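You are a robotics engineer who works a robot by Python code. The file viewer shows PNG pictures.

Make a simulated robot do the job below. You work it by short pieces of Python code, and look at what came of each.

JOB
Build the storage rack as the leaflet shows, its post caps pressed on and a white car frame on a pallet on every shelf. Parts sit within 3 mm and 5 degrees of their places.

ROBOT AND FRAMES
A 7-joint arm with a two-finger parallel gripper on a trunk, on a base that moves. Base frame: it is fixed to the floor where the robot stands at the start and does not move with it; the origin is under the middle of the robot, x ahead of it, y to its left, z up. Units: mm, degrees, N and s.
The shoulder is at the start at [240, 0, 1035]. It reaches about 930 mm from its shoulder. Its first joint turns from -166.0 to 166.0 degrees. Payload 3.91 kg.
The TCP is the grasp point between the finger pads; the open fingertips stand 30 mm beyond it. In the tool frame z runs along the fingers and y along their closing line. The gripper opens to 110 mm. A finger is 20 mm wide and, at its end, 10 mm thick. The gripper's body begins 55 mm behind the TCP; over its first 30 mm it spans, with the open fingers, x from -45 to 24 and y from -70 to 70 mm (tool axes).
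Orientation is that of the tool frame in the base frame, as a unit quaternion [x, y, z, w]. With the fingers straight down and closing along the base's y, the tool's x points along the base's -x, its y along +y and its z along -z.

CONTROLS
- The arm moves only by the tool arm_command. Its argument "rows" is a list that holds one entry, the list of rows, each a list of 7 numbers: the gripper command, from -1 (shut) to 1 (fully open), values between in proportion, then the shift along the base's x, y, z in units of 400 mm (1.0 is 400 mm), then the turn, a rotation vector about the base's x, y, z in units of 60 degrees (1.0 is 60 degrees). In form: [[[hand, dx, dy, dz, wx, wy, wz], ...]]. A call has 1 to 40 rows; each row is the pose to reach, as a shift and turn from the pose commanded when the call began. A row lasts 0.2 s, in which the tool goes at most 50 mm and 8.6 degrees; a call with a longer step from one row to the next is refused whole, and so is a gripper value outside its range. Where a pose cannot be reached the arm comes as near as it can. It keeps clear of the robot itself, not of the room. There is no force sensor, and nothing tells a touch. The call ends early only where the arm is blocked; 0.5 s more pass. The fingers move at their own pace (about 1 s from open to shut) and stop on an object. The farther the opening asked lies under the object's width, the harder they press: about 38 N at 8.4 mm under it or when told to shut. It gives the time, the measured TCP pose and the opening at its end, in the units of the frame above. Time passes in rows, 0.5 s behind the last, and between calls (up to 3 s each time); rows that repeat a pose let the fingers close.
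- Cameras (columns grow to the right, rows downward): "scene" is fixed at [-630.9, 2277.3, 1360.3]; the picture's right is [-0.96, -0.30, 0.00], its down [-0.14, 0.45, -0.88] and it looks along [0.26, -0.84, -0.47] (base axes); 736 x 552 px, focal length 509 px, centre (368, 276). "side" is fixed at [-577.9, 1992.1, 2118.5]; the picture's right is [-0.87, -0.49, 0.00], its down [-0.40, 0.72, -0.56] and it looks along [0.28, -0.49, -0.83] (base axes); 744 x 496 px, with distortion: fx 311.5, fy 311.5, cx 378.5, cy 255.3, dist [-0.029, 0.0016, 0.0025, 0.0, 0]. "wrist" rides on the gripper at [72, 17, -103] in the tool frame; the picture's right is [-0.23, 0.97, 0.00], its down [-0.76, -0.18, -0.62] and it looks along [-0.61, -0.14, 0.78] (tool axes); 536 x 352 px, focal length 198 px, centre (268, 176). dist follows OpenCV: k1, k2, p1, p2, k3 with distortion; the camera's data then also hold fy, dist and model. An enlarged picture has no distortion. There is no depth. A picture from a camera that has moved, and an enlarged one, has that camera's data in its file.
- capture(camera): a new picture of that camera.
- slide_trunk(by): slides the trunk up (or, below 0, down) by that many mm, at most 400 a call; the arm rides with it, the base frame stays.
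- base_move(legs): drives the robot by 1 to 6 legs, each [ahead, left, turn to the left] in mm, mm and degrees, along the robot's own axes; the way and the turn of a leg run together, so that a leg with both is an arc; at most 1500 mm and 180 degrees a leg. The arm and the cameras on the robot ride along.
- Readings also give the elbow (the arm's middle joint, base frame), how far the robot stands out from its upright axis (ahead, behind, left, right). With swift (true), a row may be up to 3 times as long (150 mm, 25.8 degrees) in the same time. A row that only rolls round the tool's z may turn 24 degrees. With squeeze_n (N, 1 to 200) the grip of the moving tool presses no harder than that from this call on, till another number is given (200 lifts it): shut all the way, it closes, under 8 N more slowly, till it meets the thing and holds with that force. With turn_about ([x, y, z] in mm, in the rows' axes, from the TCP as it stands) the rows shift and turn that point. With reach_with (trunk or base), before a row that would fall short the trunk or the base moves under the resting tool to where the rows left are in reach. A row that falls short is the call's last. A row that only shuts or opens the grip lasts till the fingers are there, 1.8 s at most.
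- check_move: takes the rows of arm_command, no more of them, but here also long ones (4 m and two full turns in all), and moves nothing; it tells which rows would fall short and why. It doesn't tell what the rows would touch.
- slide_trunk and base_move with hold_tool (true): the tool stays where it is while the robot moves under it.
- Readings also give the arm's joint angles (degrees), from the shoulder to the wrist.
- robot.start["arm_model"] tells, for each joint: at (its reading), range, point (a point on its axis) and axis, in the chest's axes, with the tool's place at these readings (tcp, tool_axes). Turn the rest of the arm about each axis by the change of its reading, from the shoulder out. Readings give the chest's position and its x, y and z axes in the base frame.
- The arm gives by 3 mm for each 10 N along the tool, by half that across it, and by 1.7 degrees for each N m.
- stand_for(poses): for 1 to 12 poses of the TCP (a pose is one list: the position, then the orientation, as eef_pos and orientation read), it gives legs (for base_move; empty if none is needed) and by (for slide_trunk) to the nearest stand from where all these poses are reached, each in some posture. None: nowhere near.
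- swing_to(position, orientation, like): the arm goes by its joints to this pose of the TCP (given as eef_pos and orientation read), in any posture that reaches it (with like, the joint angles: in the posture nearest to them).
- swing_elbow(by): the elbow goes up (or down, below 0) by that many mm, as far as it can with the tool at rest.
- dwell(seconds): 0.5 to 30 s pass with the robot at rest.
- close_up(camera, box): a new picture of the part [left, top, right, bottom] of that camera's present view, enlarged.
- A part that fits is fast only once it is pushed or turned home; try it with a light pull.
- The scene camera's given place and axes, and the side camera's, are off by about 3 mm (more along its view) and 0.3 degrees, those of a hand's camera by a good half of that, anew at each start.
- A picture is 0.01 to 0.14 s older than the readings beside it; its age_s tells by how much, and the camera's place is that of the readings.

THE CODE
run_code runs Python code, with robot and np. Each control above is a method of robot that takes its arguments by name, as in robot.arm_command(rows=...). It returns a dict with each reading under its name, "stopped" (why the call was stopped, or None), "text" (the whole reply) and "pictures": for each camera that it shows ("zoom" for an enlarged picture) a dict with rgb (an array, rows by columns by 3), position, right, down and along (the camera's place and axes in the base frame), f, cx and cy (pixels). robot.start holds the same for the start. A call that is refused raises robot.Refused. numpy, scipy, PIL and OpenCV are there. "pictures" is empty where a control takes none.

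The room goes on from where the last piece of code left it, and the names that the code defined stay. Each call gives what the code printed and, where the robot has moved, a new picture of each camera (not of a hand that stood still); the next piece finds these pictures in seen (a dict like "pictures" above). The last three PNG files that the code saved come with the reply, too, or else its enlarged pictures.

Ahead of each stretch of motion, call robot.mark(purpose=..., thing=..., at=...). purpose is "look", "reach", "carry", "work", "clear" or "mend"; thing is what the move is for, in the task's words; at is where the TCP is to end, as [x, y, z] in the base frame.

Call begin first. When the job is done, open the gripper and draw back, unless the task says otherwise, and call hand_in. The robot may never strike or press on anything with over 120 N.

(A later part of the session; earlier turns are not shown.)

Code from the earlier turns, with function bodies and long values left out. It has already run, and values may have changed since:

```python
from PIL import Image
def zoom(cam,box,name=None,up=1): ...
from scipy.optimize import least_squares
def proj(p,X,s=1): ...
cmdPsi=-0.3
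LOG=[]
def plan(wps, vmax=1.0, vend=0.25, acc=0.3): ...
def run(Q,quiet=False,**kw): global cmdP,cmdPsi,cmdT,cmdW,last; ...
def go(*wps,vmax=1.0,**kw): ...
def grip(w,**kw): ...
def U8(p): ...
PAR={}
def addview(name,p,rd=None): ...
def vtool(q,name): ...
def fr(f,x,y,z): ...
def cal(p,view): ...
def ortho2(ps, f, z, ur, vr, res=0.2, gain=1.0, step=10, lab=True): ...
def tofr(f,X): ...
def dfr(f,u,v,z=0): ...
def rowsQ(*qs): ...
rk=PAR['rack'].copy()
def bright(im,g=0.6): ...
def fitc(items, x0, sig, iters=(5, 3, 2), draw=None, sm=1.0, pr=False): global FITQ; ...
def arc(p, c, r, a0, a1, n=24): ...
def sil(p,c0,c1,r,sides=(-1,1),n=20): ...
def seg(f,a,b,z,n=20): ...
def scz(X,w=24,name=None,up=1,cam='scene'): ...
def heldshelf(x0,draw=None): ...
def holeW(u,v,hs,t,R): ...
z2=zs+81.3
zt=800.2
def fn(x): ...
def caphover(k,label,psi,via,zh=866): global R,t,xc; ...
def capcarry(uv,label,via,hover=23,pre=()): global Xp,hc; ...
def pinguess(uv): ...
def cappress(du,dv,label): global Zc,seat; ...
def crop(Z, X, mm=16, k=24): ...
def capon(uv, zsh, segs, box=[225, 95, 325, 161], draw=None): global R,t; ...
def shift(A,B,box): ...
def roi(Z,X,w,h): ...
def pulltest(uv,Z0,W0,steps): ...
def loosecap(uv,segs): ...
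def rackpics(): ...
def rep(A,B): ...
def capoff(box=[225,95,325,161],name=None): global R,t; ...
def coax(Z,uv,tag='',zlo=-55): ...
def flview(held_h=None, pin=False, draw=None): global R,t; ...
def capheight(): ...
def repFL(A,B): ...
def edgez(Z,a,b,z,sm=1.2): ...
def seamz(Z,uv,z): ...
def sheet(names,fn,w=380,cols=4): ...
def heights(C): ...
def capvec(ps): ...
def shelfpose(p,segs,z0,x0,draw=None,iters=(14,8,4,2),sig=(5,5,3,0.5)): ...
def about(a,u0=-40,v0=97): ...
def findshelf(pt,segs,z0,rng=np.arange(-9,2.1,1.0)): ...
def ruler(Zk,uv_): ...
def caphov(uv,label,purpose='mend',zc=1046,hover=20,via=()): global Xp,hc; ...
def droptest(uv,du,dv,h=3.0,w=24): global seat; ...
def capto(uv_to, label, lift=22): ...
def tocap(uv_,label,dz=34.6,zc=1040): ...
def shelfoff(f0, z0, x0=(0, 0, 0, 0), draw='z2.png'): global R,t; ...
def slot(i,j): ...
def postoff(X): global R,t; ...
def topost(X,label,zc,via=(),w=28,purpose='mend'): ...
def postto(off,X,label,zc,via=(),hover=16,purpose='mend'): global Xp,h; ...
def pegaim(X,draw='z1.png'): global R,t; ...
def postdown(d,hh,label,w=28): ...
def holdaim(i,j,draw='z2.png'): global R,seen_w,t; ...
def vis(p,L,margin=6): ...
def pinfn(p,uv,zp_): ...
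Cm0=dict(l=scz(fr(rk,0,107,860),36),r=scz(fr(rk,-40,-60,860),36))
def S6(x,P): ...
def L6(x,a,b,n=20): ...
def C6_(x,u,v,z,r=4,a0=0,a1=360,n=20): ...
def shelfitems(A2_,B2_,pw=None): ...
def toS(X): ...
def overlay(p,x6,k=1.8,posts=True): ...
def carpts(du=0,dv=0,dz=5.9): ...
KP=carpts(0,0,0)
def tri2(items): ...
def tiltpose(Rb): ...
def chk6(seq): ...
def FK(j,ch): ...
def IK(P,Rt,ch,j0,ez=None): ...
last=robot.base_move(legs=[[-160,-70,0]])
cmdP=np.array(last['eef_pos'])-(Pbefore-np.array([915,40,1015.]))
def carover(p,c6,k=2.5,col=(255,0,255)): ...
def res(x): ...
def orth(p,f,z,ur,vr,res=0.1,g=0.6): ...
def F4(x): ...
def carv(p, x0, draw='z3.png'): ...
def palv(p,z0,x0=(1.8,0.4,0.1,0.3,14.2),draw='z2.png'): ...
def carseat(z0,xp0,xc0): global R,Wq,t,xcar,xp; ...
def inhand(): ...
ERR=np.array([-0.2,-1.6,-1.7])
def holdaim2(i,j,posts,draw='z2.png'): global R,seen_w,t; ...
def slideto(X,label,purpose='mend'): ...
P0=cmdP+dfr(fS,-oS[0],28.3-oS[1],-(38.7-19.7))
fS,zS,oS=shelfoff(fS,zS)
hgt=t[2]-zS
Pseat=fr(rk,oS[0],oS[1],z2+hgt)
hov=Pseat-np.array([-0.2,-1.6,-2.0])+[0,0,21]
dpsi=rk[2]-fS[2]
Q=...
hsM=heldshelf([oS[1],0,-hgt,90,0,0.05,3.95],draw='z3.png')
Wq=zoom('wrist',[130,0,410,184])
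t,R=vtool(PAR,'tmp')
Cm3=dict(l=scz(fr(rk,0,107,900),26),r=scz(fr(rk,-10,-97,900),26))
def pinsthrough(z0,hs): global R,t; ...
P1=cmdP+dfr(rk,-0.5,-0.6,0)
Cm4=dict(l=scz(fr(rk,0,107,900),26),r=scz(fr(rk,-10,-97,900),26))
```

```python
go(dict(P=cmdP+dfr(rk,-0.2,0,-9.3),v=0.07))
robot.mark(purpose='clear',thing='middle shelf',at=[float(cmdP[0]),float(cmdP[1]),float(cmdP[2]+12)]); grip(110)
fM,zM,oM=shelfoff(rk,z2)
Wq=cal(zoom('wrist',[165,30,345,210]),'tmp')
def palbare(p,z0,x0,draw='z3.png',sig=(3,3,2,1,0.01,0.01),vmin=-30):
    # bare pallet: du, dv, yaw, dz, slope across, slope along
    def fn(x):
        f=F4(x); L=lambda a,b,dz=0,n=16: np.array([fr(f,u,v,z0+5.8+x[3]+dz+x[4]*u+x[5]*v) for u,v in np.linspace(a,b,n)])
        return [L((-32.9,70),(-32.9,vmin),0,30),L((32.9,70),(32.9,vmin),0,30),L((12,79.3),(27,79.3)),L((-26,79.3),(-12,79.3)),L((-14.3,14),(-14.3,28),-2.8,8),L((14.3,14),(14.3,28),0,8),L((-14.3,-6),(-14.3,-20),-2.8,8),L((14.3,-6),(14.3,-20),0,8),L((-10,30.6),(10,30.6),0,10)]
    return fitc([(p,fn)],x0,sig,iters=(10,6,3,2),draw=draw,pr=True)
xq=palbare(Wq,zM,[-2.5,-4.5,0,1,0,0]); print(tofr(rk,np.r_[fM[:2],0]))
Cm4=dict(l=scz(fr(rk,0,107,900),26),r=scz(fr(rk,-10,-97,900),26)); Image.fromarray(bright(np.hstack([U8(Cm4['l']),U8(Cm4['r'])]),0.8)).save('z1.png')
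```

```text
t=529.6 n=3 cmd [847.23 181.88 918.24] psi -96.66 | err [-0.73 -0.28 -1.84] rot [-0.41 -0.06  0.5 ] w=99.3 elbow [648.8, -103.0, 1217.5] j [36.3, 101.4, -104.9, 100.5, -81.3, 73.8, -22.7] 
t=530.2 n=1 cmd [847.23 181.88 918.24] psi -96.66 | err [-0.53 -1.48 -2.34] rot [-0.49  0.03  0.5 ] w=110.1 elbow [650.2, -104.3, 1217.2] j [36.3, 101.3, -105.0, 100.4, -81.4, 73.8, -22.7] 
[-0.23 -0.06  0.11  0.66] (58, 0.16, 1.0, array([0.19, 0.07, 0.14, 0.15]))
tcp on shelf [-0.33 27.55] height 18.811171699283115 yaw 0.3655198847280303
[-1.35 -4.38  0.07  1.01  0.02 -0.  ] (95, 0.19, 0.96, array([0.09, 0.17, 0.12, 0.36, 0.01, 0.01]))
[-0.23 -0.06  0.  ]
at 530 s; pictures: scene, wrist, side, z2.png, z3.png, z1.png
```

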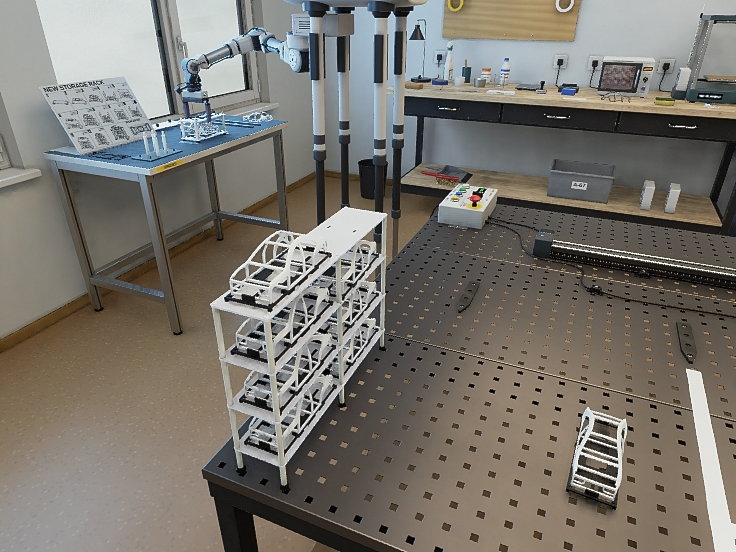

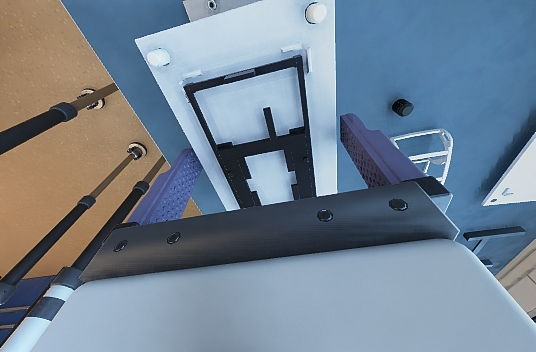

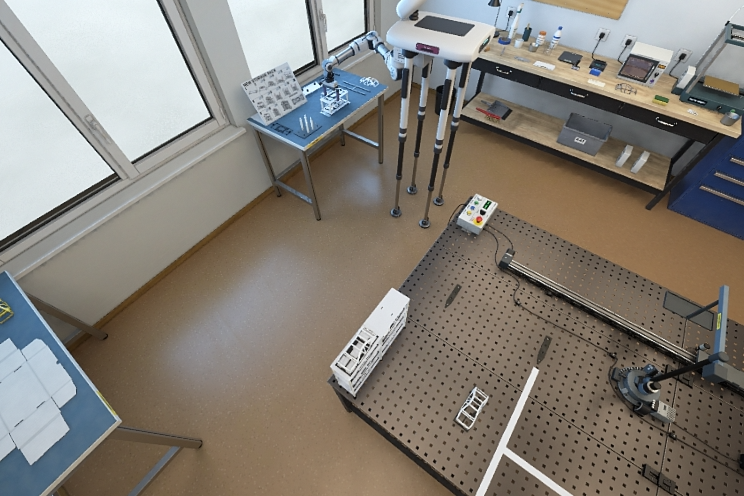

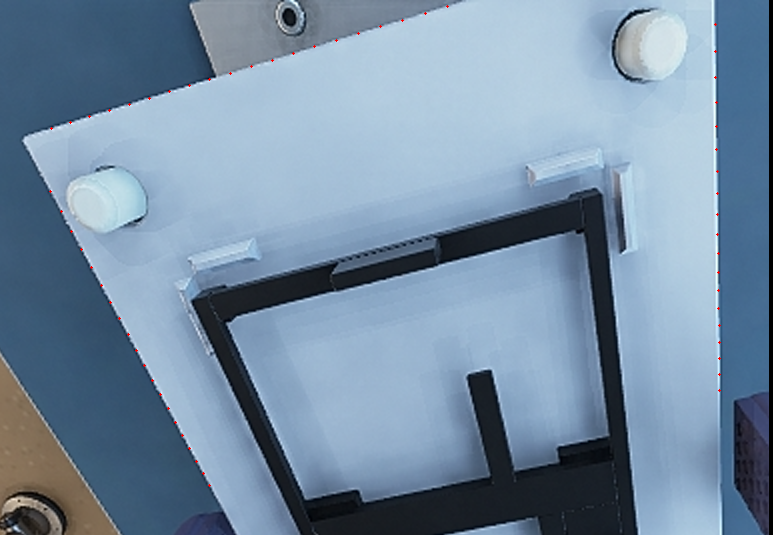

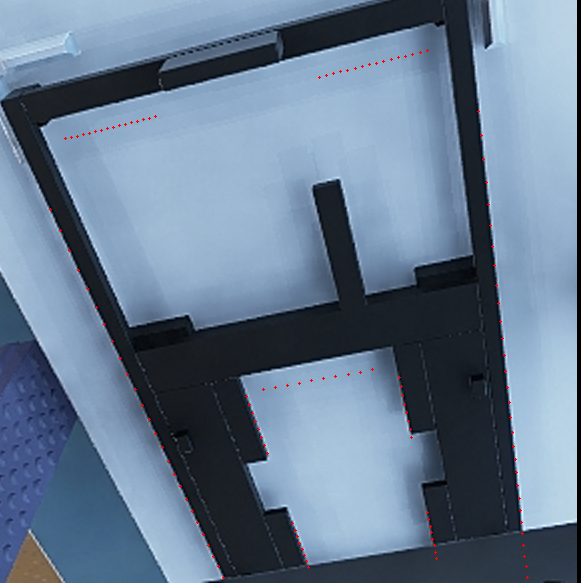

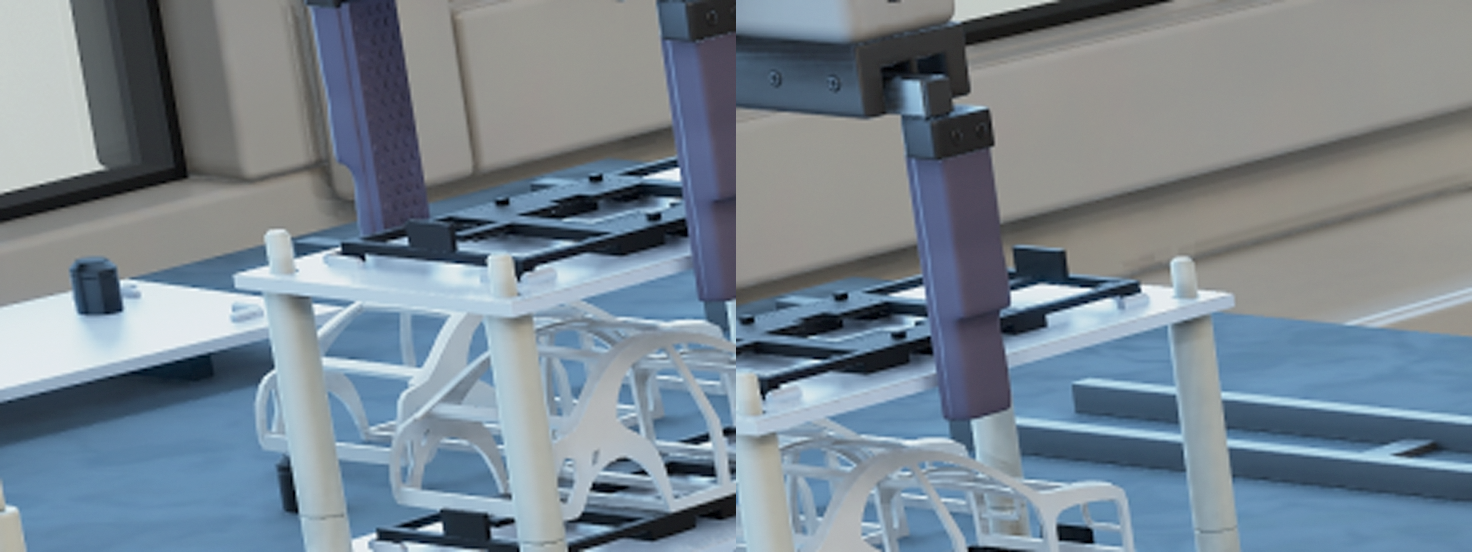

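```python
xq=palbare(Wq,zM,[-1.3,-1.7,0,1,0,0],vmin=-18); sM=tofr(rk,np.r_[fM[:2],0])[:2]; print('pallet on shelf',xq[:2]-sM)
assert FITQ[2]>0.8
Pg=fr(rk,xq[0],xq[1]+15,zM+31.8); robot.mark(purpose='mend',thing='pallet on the middle shelf, knocked onto its stops',at=list(map(float,Pg)))
P0=cmdP+(Pg-t)
go(dict(P=cmdP+[0,0,14.5],v=0.25,r=4),dict(P=P0+[0,0,1.5],v=0.2,r=1),dict(P=P0,v=0.1))
fM,zM,oM=shelfoff(rk,z2) if 0 else (fM,zM,oM)
Wq=zoom('wrist',[165,10,345,190]); addview('tmp',Wq,last); t,R=vtool(PAR,'tmp'); Wq=cal(Wq,'tmp'); print(tofr(rk,t)-[0,0,z2])
Zq=scz(fr(rk,-45,15,z2+3),12); Image.fromarray(bright(U8(Zq),0.8)).save('z1.png')
```

```text
[-1.35 -1.31  0.02  0.62  0.01  0.  ] (134, 0.19, 0.93, array([0.07, 0.09, 0.11, 0.35, 0.01, 0.01]))
pallet on shelf [-1.11 -1.25]
t=531.2 n=3 cmd [844.97 168.25 931.23] psi -96.66 | err [-0.67 -1.05 -2.73] rot [-0.41 -0.06  0.5 ] w=110.1 elbow [639.3, -116.4, 1225.2] j [38.6, 102.5, -103.8, 101.7, -80.4, 74.5, -23.9] 
[-1.34 13.81 32.3 ]
at 531 s; pictures: scene, wrist, side, z3.png, z1.png
```

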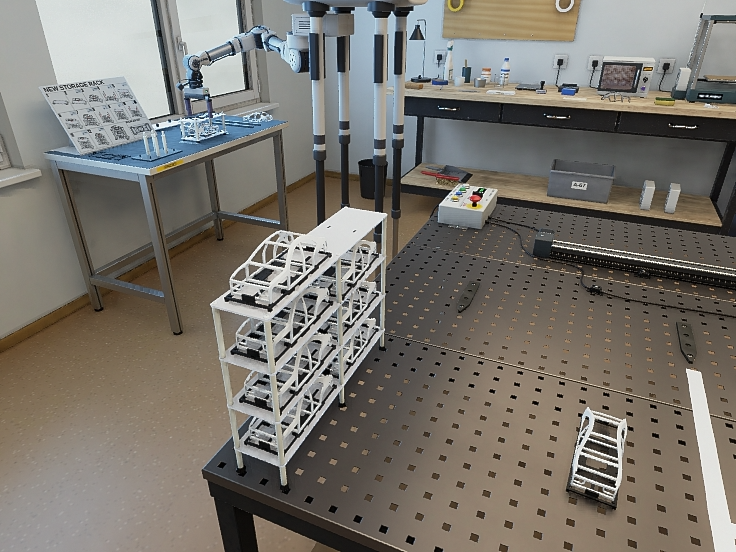

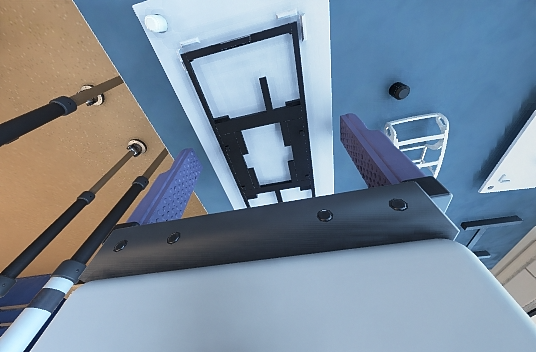

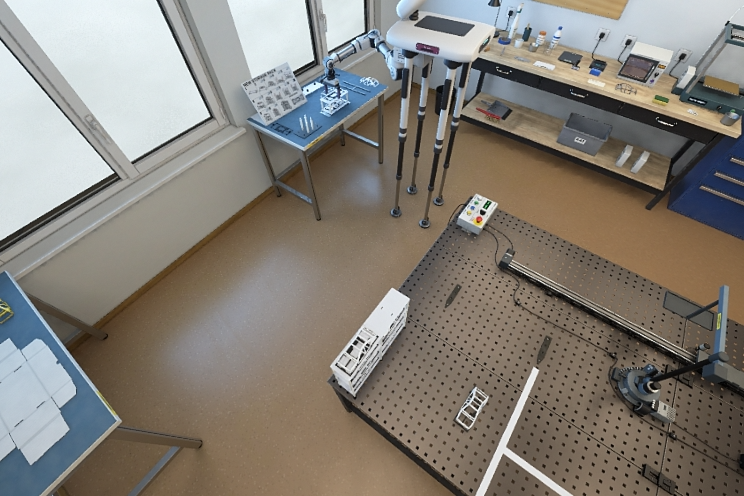

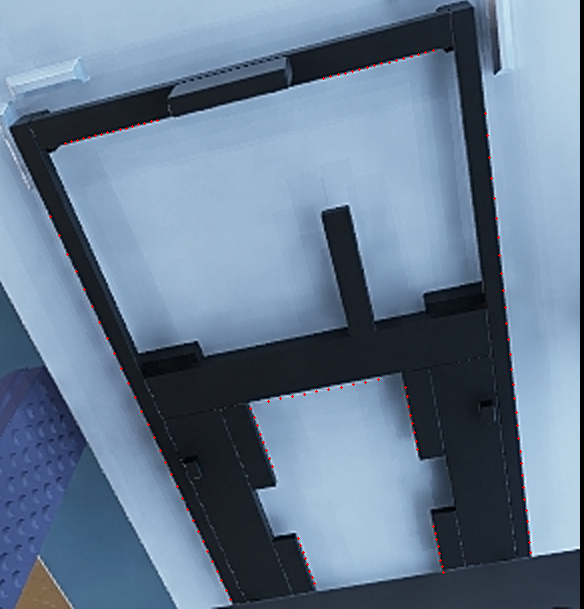

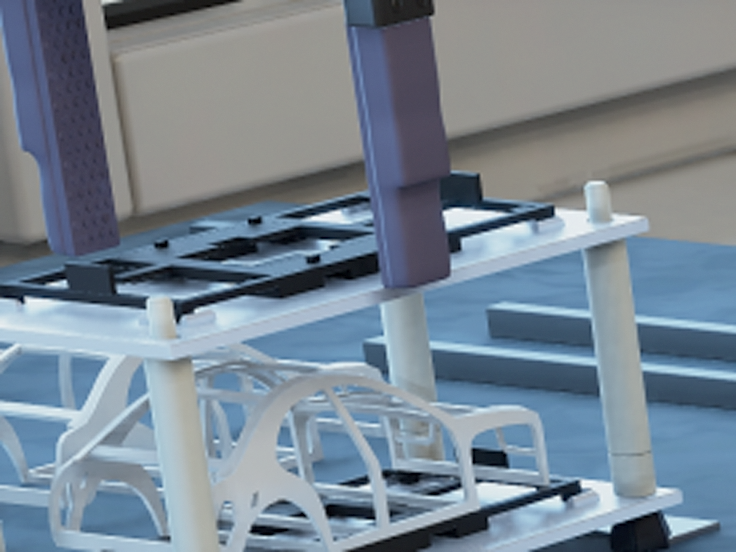

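```python
grip(0,squeeze_n=20); assert 63<last['gripper_width']<67.5
P1=cmdP+dfr(rk,1.3,1.6,0)
run(rowsQ((cmdP+[0,0,1.2],0),(P1+[0,0,1.2],0),(P1+[0,0,0.0],0),(P1+[0,0,-0.6],0)))
def palshelf(z0,x0,vmin=-30):
    global t,R,Wq
    Wq=zoom('wrist',[120,0,370,200]); addview('tmp',Wq,last); t,R=vtool(PAR,'tmp'); Wq=cal(Wq,'tmp')
    def fn(x):
        f=F4(x); z=z0+x[3]; return [seg(f,(-50,92),(-50,35),z),seg(f,(50,80),(50,30),z),seg(f,(-50,0),(-50,-30),z,8)]
    xs=fitc([(Wq,fn)],[0,0,0,0.3],[3,0.01,1,1.5],iters=(8,4,2),pr=True)
    xq=palbare(Wq,z0+xs[3],x0,vmin=vmin); print('pallet vs shelf u %.2f, v (rack) %.2f yaw %.2f dz %.2f'%(xq[0]-xs[0],xq[1],xq[2]-xs[2],xq[3])); return xq,xs
xq,xs=palshelf(z2,[0,0.2,0,0.3,0,0])
Image.fromarray(np.hstack([ortho2([Wq],rk,z2+xs[3]+1,(-50,50),(60,110),0.1)])).save('z1.png')
```

```text
t=533.8 n=1 cmd [844.97 168.25 931.23] psi -96.66 | err [-0.77 -1.15 -2.73] rot [-0.41 -0.06  0.34] w=65.7 elbow [639.3, -116.4, 1225.2] j [38.6, 102.5, -103.9, 101.7, -80.4, 74.5, -23.7] 
t=534.7 n=4 cmd [846.44 169.7  930.63] psi -96.66 | err [ 0.46 -1.3  -2.23] rot [-0.41 -0.06  0.34] w=65.7 elbow [643.3, -113.8, 1228.9] j [38.2, 102.4, -103.9, 101.1, -80.3, 74.6, -23.9] 
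[0.58 0.   0.05 0.1 ] (46, 0.15, 0.96, array([0.17, 0.01, 0.16, 0.17]))
[ 1.29  0.6  -0.    0.51  0.    0.  ] (134, 0.22, 0.92, array([0.08, 0.06, 0.1 , 0.35, 0.01, 0.01]))
pallet vs shelf u 0.71, v (rack) 0.60 yaw -0.05 dz 0.51
at 535 s; pictures: scene, wrist, side, z3.png, z1.png
```

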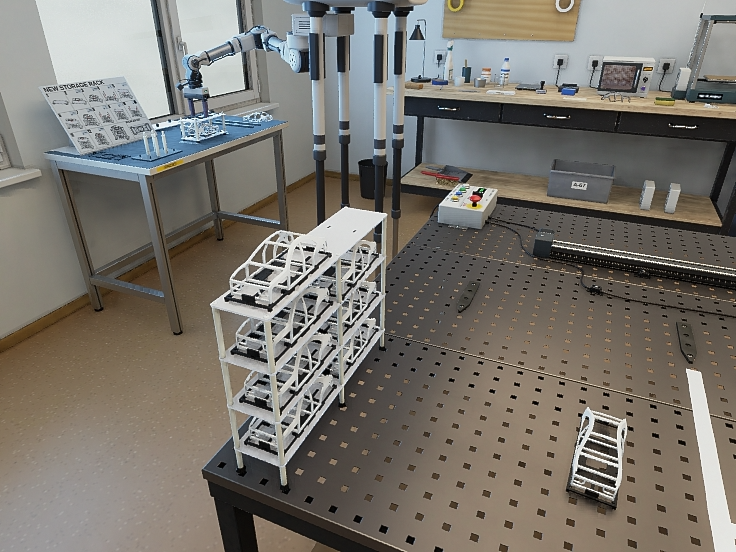

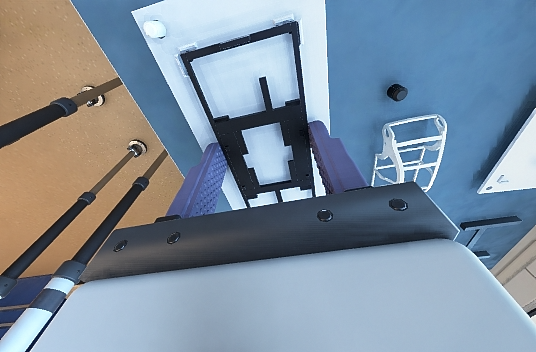

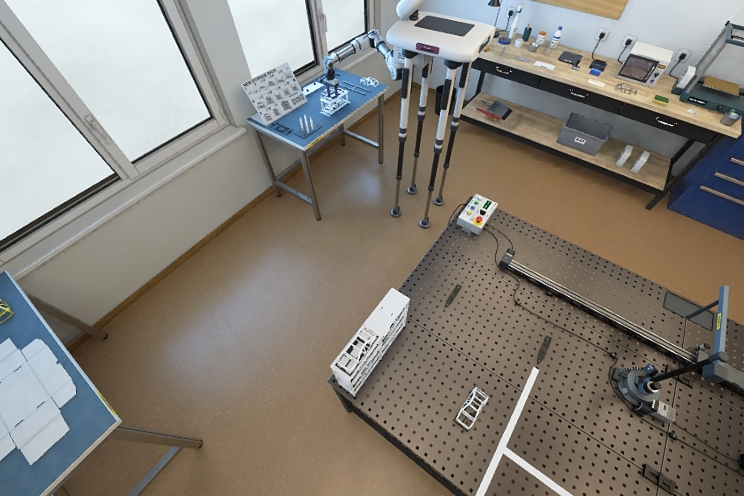

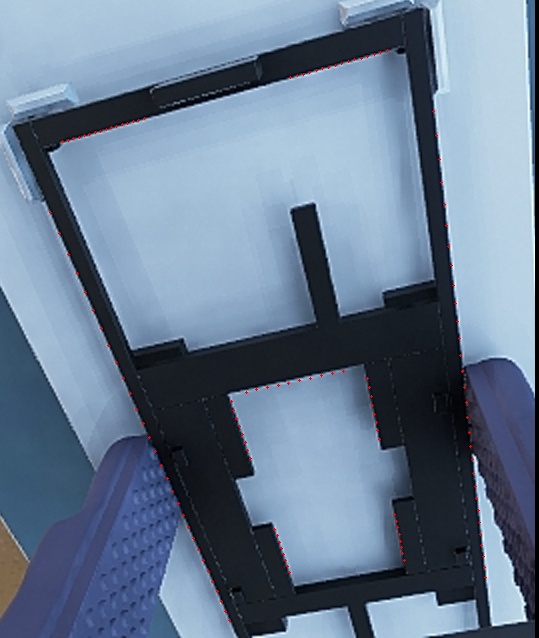

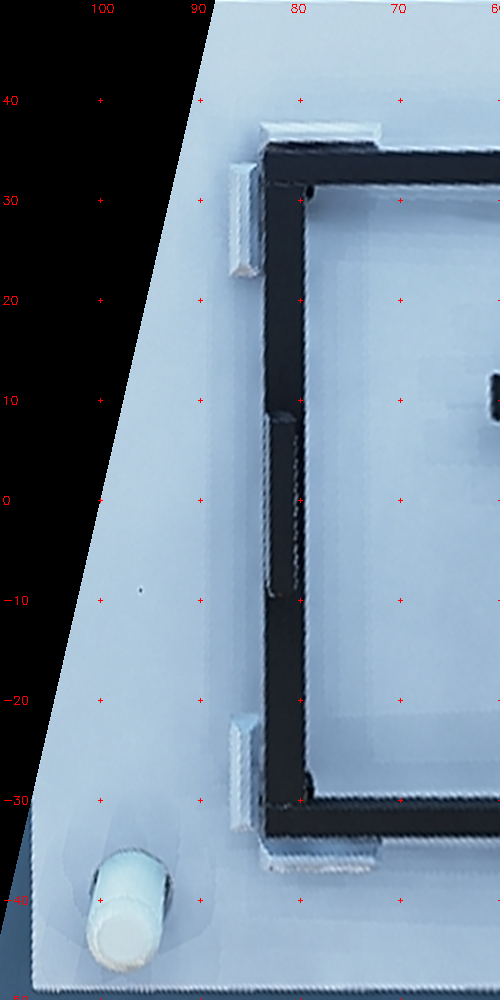

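```python
robot.mark(purpose='clear',thing='pallet',at=[float(cmdP[0]),float(cmdP[1]),960.0]); grip(82)
xq,xs=palshelf(z2,[0.8,0.6,0,0.3,0,0]); PAL2=xq.copy()
CAR2=np.array([994.1,19.8,-6.4]); Pg=fr(CAR2,0,30,zt+33)
robot.mark(purpose='mend',thing='white car frame for the middle shelf',at=list(map(float,Pg)))
go(dict(P=cmdP+[0,0,32],v=0.5,r=12),dict(P=np.r_[Pg[:2]-ERR[:2],955],r=35),dict(P=Pg-ERR+[0,0,22],v=0.6,r=2),dict(P=Pg-ERR+[0,0,16],v=0.12))
Wq=zoom('wrist',[185,50,345,215]); addview('tmp',Wq,last); Wq=cal(Wq,'tmp'); t,R=vtool(PAR,'tmp')
c0=tofr(rk,np.r_[CAR2[:2],zt]); xcar=carv(Wq,[c0[0],c0[1],0,zt+0.6]); print(tofr(F4(xcar),t))
Cm4=dict(l=scz(fr(rk,0,107,900),26),r=scz(fr(rk,-10,-97,900),26)); Image.fromarray(bright(np.hstack([U8(Cm4['l']),U8(Cm4['r'])]),0.8)).save('z1.png')
```

```text
t=535.5 n=1 cmd [846.44 169.7  930.63] psi -96.66 | err [-1.54 -0.6  -3.33] rot [-0.41 -0.06  0.34] w=81.4 elbow [642.4, -109.0, 1224.9] j [38.2, 102.3, -104.0, 101.2, -80.4, 74.5, -23.8] 
[-0.96 -0.    0.1   0.2 ] (47, 0.15, 0.98, array([0.15, 0.01, 0.14, 0.17]))
[-0.3   0.62 -0.01  0.48  0.    0.  ] (134, 0.2, 0.93, array([0.08, 0.06, 0.1 , 0.34, 0.01, 0.01]))
pallet vs shelf u 0.67, v (rack) 0.62 yaw -0.11 dz 0.48
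t=538.1 n=11 cmd [997.64  51.21 850.9 ] psi -96.66 | err [ 0.86 -1.71 -3.2 ] rot [-0.49  0.03  0.34] w=81.4 elbow [669.0, -75.9, 1142.0] j [30.3, 89.5, -107.6, 58.4, -81.4, 75.0, -56.9] 
[ 163.37 -115.99   -0.32  800.13] (93, 0.2, 0.87, array([0.07, 0.21, 0.2 , 0.32]))
[  0.55  30.03 848.17]
at 538 s; pictures: scene, wrist, side, z3.png, z1.png
```

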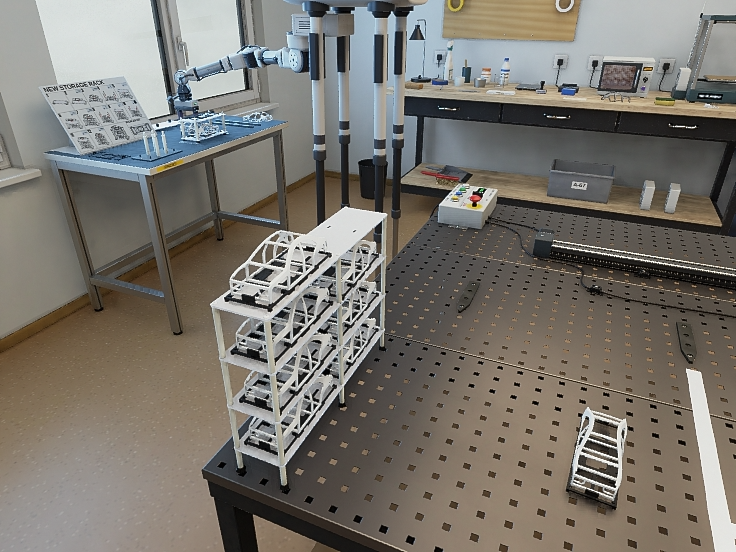

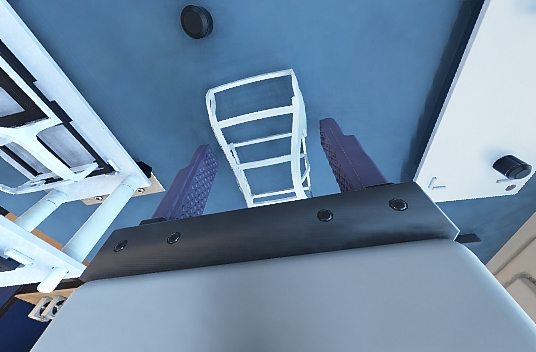

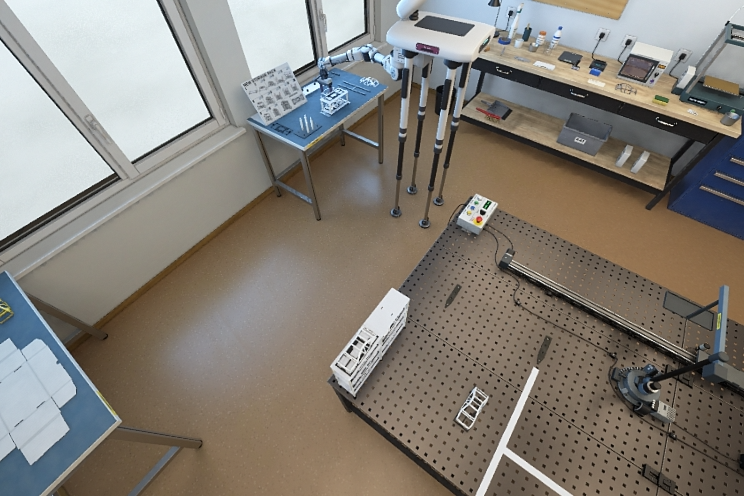

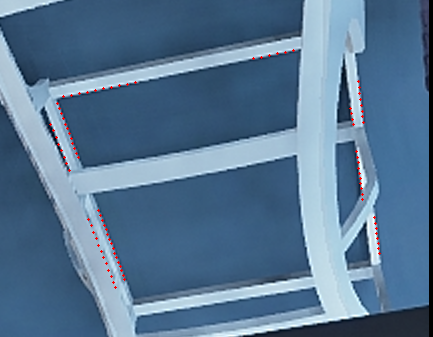

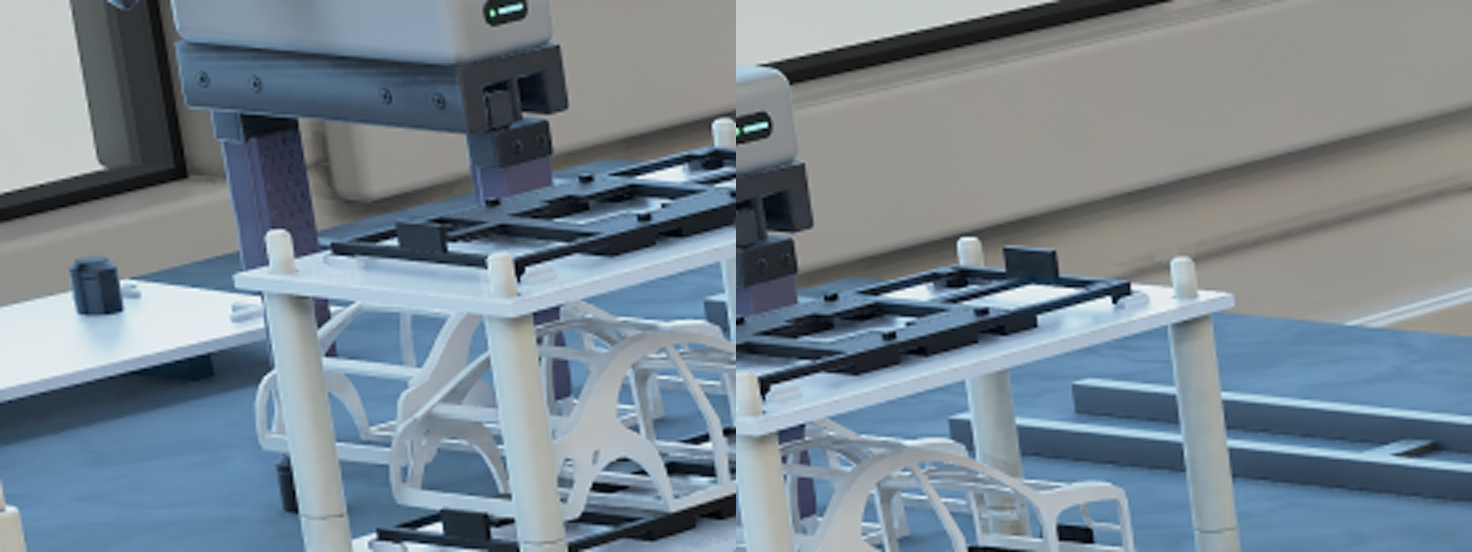

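```python
Cn=dict(l=scz(fr(rk,0,107,860),36),r=scz(fr(rk,-40,-60,860),36))
Image.fromarray(bright(np.vstack([np.hstack([U8(C_['l'])[50:200,200:600],U8(C_['r'])[70:220,100:500]]) for C_ in(Cm0,Cn)]),0.8)).resize((1600,600)).save('z1.png')
P0=cmdP+dfr(rk,-0.5,0,-(t[2]-zt-33))
go(dict(P=P0+[0,0,5],v=0.25,r=1),dict(P=P0,v=0.1))
grip(0,squeeze_n=14); assert 61<last['gripper_width']<65
Wq=zoom('wrist',[185,50,345,215]); addview('tmp',Wq,last); Wq=cal(Wq,'tmp'); t,R=vtool(PAR,'tmp'); xcar=carv(Wq,xcar); rel=tofr(F4(xcar),t); print(rel)
Pseat=fr(rk,0.6+rel[0],0.6+4.3+rel[1],z2+5.8+t[2]-zt); hov=Pseat-np.array([-0.2,-1.4,-2.2])+[0,0,6]
robot.mark(purpose='mend',thing='white car frame, back on its pallet on the middle shelf',at=list(map(float,Pseat)))
go(dict(P=cmdP+[0,0,12],v=0.25,r=3),dict(P=np.r_[cmdP[:2],962],v=0.7,r=25),dict(P=np.r_[hov[:2],964],psi=cmdPsi-xcar[2],v=0.7,r=12),dict(P=hov+[0,0,4],v=0.3,r=1),dict(P=hov,v=0.07))
e=carseat(z2,[0.6,0.6,0,0.3,14.3],inhand())
```

```text
t=538.7 n=2 cmd [997.15  51.27 835.93] psi -96.66 | err [ 0.35 -1.27 -1.73] rot [-0.41 -0.06  0.34] w=81.4 elbow [671.1, -72.3, 1135.0] j [29.9, 88.2, -108.1, 57.6, -81.9, 73.9, -57.2] 
t=541.0 n=1 cmd [997.15  51.27 835.93] psi -96.66 | err [ 0.35 -1.17 -1.63] rot [-0.41 -0.06  0.34] w=63.7 elbow [671.1, -72.3, 1135.0] j [30.0, 88.3, -108.1, 57.7, -81.9, 73.9, -57.1] 
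[ 163.42 -116.03   -0.42  800.43] (94, 0.15, 1.0, array([0.07, 0.18, 0.17, 0.24]))
[  0.05  30.37 834.13]
t=544.1 n=13 cmd [849.46 189.56 944.53] psi -96.24 | err [-0.26 -1.76 -1.83] rot [-0.42 -0.22  0.16] w=29.9 elbow [647.5, -96.6, 1236.1] j [35.6, 104.3, -103.4, 100.1, -78.3, 74.8, -23.0] 
[ 1.65  0.59  0.13  1.7  14.69] (71, 0.21, 0.9, array([0.2 , 0.22, 0.17, 1.04, 0.13]))
[  2.03   4.26   2.99 909.25] (53, 0.76, 0.66, array([0.14, 0.59, 0.38, 0.52]))
car - seat: u 0.37 v -0.63 yaw 2.85 height 5.15
at 544 s; pictures: scene, wrist, side, z1.png, z2.png, z3.png
```

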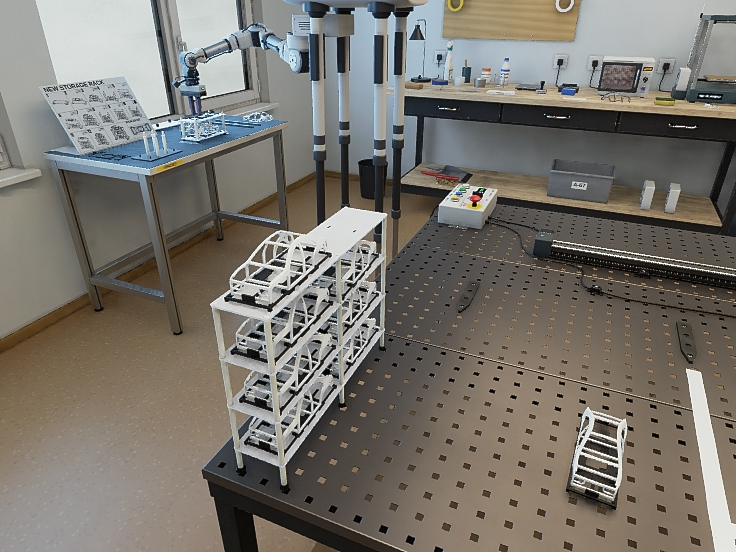

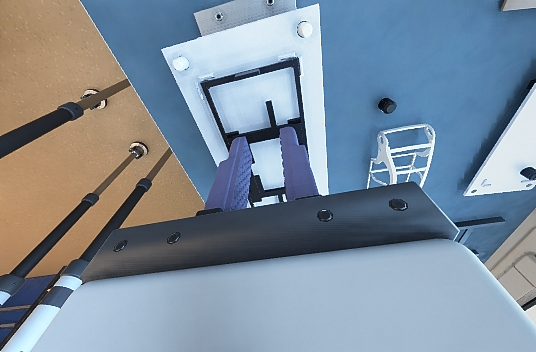

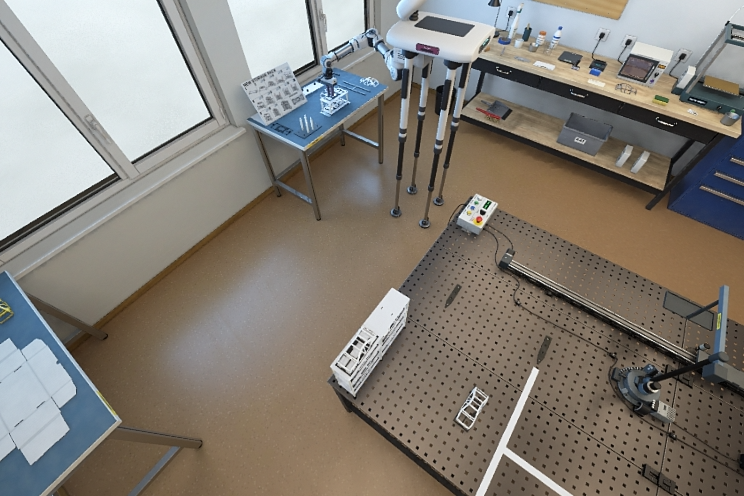

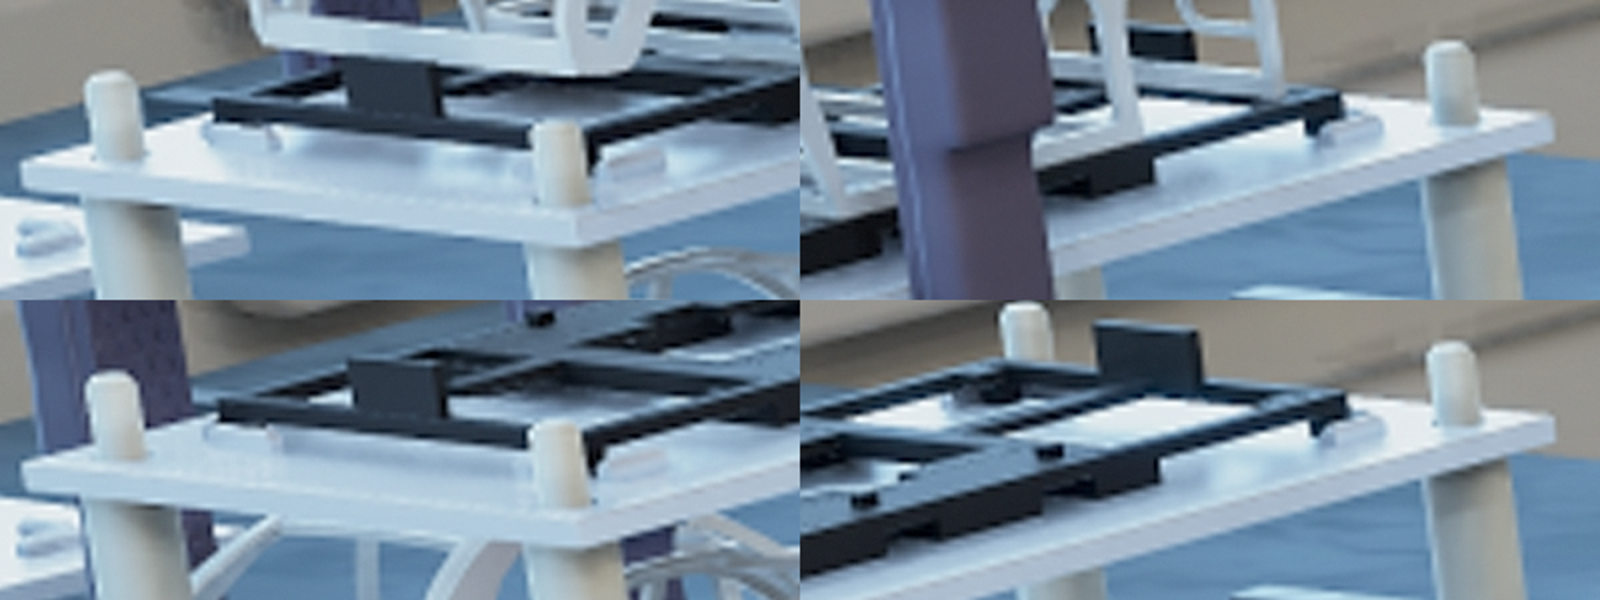

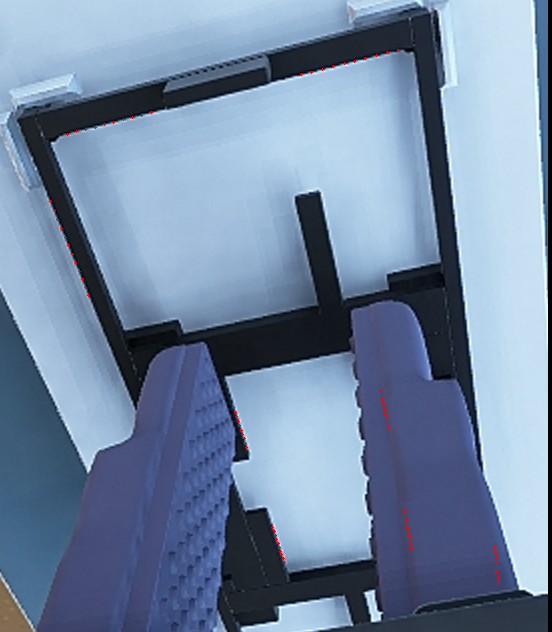

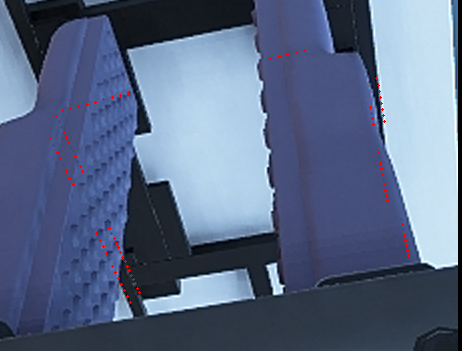

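```python
Wq=zoom('wrist',[350,110,455,195]); addview('tmp',Wq,last); Wq=cal(Wq,'tmp')
c26=np.r_[fr(rk,163.42,-116.03,0)[:2],zt,0,0,-6.82]
Image.fromarray(carover(Wq,c26,2.2)).save('z1.png')
Zq=scz(fr(CAR2,0,0,zt+20),22,cam='side'); Image.fromarray(carover(Zq,c26,1.8)).save('z2.png')
print(robot.dwell.__doc__ if 0 else '', LOG[-3:])
```

```text
[(array([997.15,  51.27, 835.93]), -96.65943859646714, array([997.5,  50. , 834.2]), array([-0.41, -0.06,  0.34]), 81.4), (array([997.15,  51.27, 835.93]), -96.65943859646714, array([997.5,  50.1, 834.3]), array([-0.41, -0.06,  0.34]), 63.7), (array([849.46, 189.56, 944.53]), -96.23642861456611, array([849.2, 187.8, 942.7]), array([-0.42, -0.22,  0.16]), 29.9)]
at 546 s; pictures: z1.png, z2.png
```

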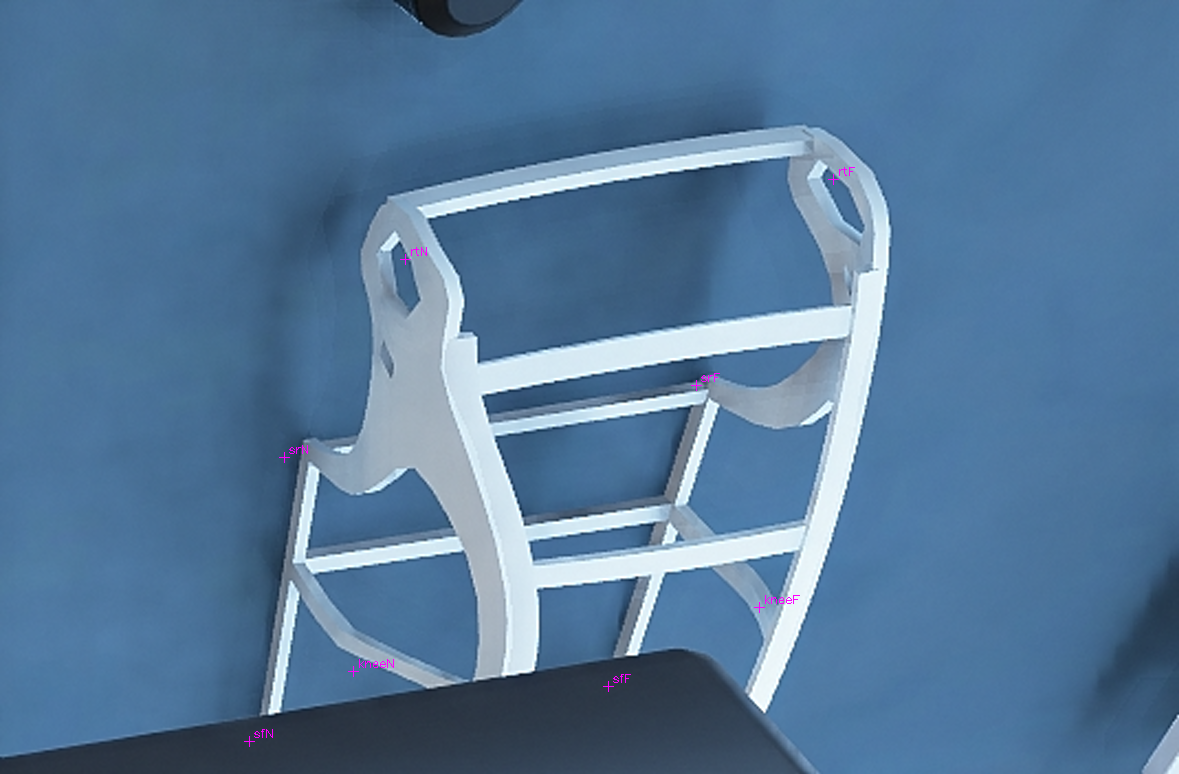

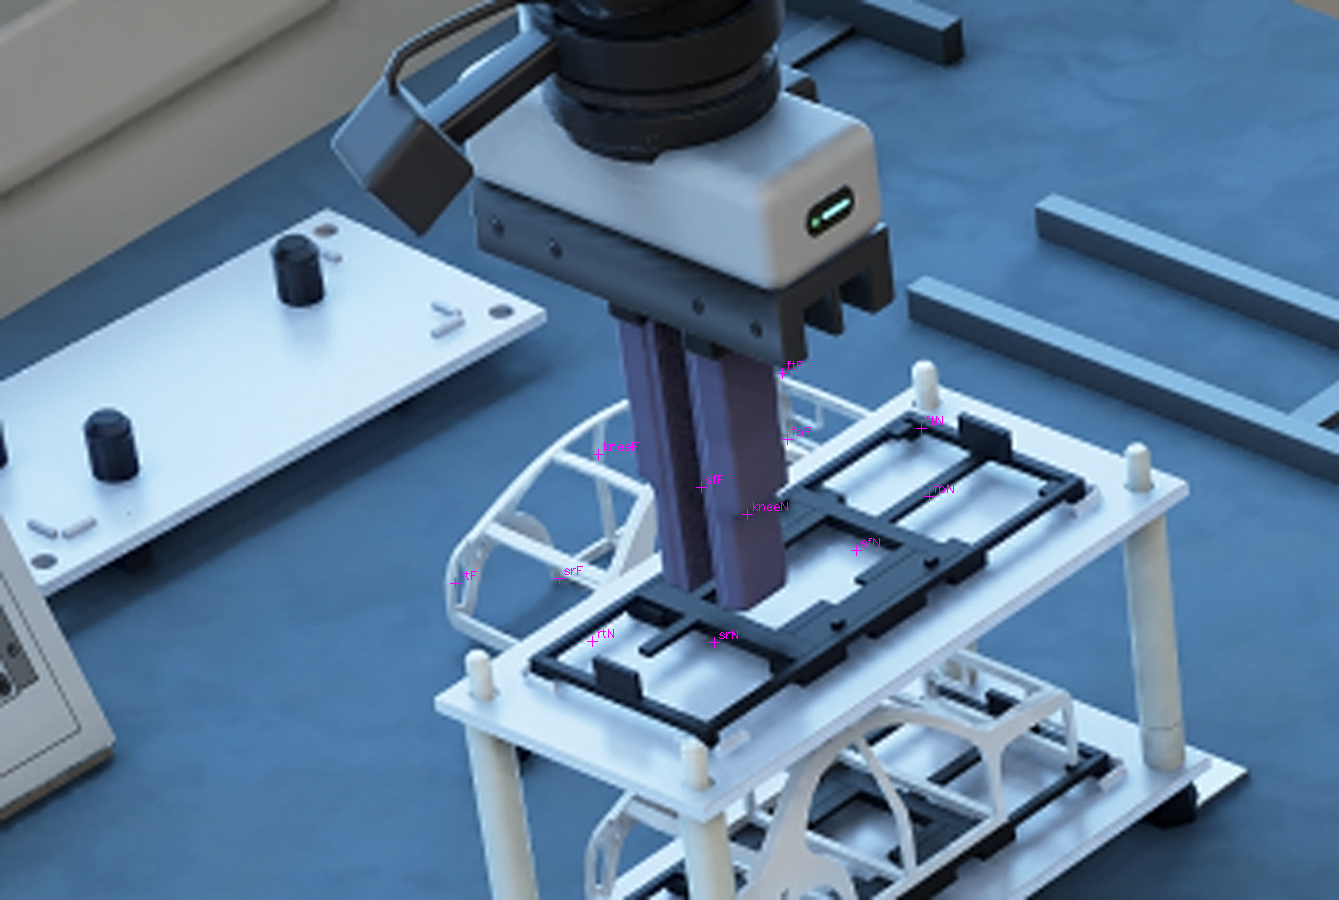

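```python
s=least_squares(lambda x:np.concatenate([proj(Wq,fr(x,KP[n][0],KP[n][1],zt),2.2)-np.array(q) for n,q in dict(srN=(303,441),srF=(706,378)).items()]),[CAR2[0]+3,CAR2[1]+2,-6.8]); CAR2=s.x; print(CAR2,s.fun)
Pg=fr(CAR2,0,22,zt+31.5)
robot.mark(purpose='mend',thing='white car frame for the middle shelf, left behind on the table',at=list(map(float,Pg)))
go(dict(P=cmdP+[0,0,12],v=0.5,r=8,w=40),dict(P=np.r_[Pg[:2]-ERR[:2],955],psi=CAR2[2]-90.3,w=82,r=35),dict(P=Pg-ERR+[0,0,52],v=0.6,r=2),dict(P=Pg-ERR+[0,0,46],v=0.15),squeeze_n=200)
Wq=zoom('wrist',[185,30,345,195]); addview('tmp',Wq,last); Wq=cal(Wq,'tmp'); t,R=vtool(PAR,'tmp')
c0=tofr(rk,np.r_[CAR2[:2],zt]); xcar=carv(Wq,[c0[0],c0[1],CAR2[2]+6.4,zt+0.4]); print(tofr(F4(xcar),t))
```

```text
[995.39  21.41  -8.81] [-4.52 -0.78  4.43  1.49]
t=547.9 n=9 cmd [998.96  44.75 879.4 ] psi -99.11 | err [ 1.04 -0.85 -3.3 ] rot [-0.07  0.09  0.51] w=80.9 elbow [666.8, -78.9, 1158.6] j [30.9, 92.3, -107.3, 58.8, -78.9, 76.7, -55.4] 
[ 163.94 -117.99   -1.47  793.09] (75, 0.26, 0.79, array([0.13, 0.29, 0.27, 0.6 ]))
[  2.68  27.08 875.72]
at 548 s; pictures: scene, wrist, side, z3.png
```

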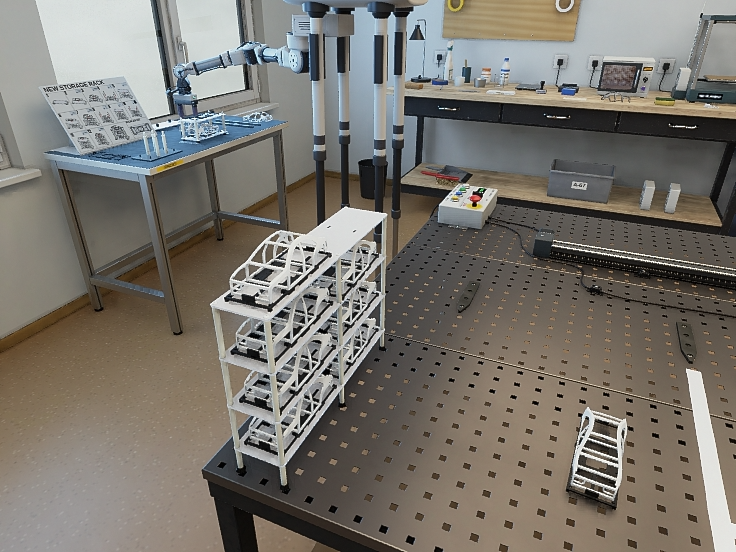

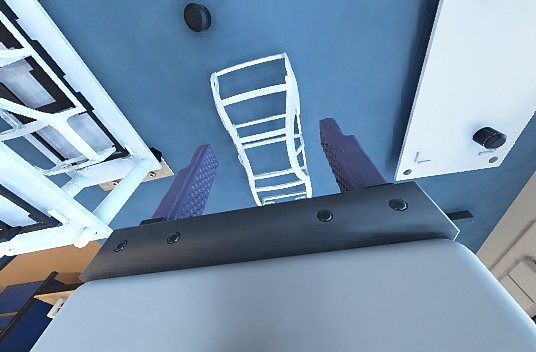

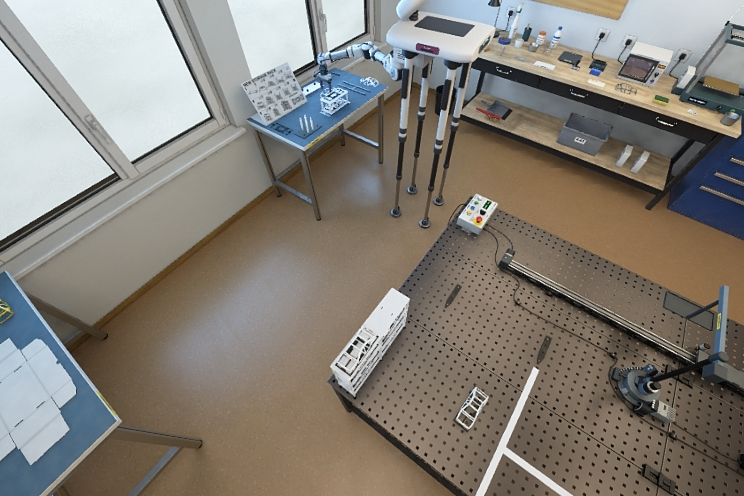

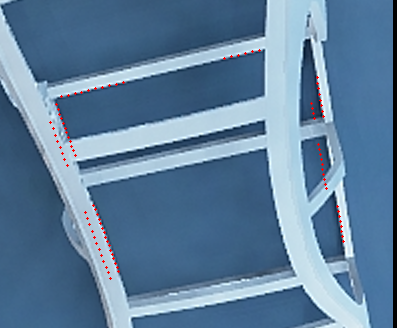

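```python
def carv(p,x0,draw='z3.png',sz=0.5):
    def fn(x):
        f=F4(x); z=x0[3]+x[3]*sz
        return [seg(f,(31.7,12),(31.7,4),z+2.5,8),seg(f,(29.55,8),(29.55,4),z+2.5,4),seg(f,(29.55,-3),(29.55,-16),z+2.5,10),seg(f,(31.7,-22),(31.7,-33),z+2.5,8),
                seg(f,(-29.55,21),(-29.55,7),z,12),seg(f,(-29.55,-8),(-29.55,-30),z,16),seg(f,(-31.7,18),(-31.7,6),z+2.5,8),seg(f,(-31.7,-8),(-31.7,-30),z+2.5,12),seg(f,(-27,23.6),(-12,23.6),z+2.5,10),seg(f,(12,23.6),(20,23.6),z+2.5,6)]
    x=fitc([(p,fn)],np.r_[x0[:3],0],[2,2,1,1],iters=(5,3,2),draw=draw); x[3]=x0[3]+x[3]*sz; print(x,FITQ[:3]); return x
xcar=carv(Wq,[165.2,-114.8,-1.6,zt+0.3],sz=0.02); rel=tofr(F4(xcar),t); print(rel)
assert FITQ[2]>0.75
P0=cmdP+dfr(rk,-rel[0],22-rel[1],-(t[2]-zt-31.7))
go(dict(P=P0+[0,0,8],psi=F4(xcar)[2]-90.4,v=0.4,r=2),dict(P=P0,v=0.1))
Wq=zoom('wrist',[185,30,345,195]); addview('tmp',Wq,last); Wq=cal(Wq,'tmp'); t,R=vtool(PAR,'tmp'); xcar=carv(Wq,xcar,sz=0.1); print(tofr(F4(xcar),t)-[0,0,zt])
grip(58.5); assert 61<last['gripper_width']<65
Wq=zoom('wrist',[185,30,345,195]); addview('tmp',Wq,last); Wq=cal(Wq,'tmp'); t,R=vtool(PAR,'tmp'); xcar=carv(Wq,xcar); rel=tofr(F4(xcar),t); print(rel); hcar=t[2]-zt
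```

```text
[ 165.85 -114.95   -1.48  800.5 ] (78, 0.34, 0.87)
[  0.84  24.   875.72]
t=549.0 n=4 cmd [997.9   42.86 835.58] psi -98.28 | err [ 0.   -0.66 -2.18] rot [-0.16  0.01  0.26] w=80.9 elbow [668.9, -76.4, 1135.4] j [30.4, 88.8, -108.9, 57.2, -80.7, 73.6, -56.4] 
[ 165.05 -115.12   -1.5   800.21] (91, 0.18, 1.0)
[-0.76 21.49 32.94]
t=549.7 n=1 cmd [997.9   42.86 835.58] psi -98.28 | err [ 0.   -0.66 -2.18] rot [-0.16  0.01  0.26] w=62.8 elbow [668.9, -76.4, 1135.4] j [30.4, 88.7, -108.9, 57.2, -80.7, 73.6, -56.4] 
[ 164.37 -115.29   -1.24  800.13] (91, 0.15, 0.99)
[  0.02  21.72 833.09]
at 550 s; pictures: scene, wrist, side, z3.png
```

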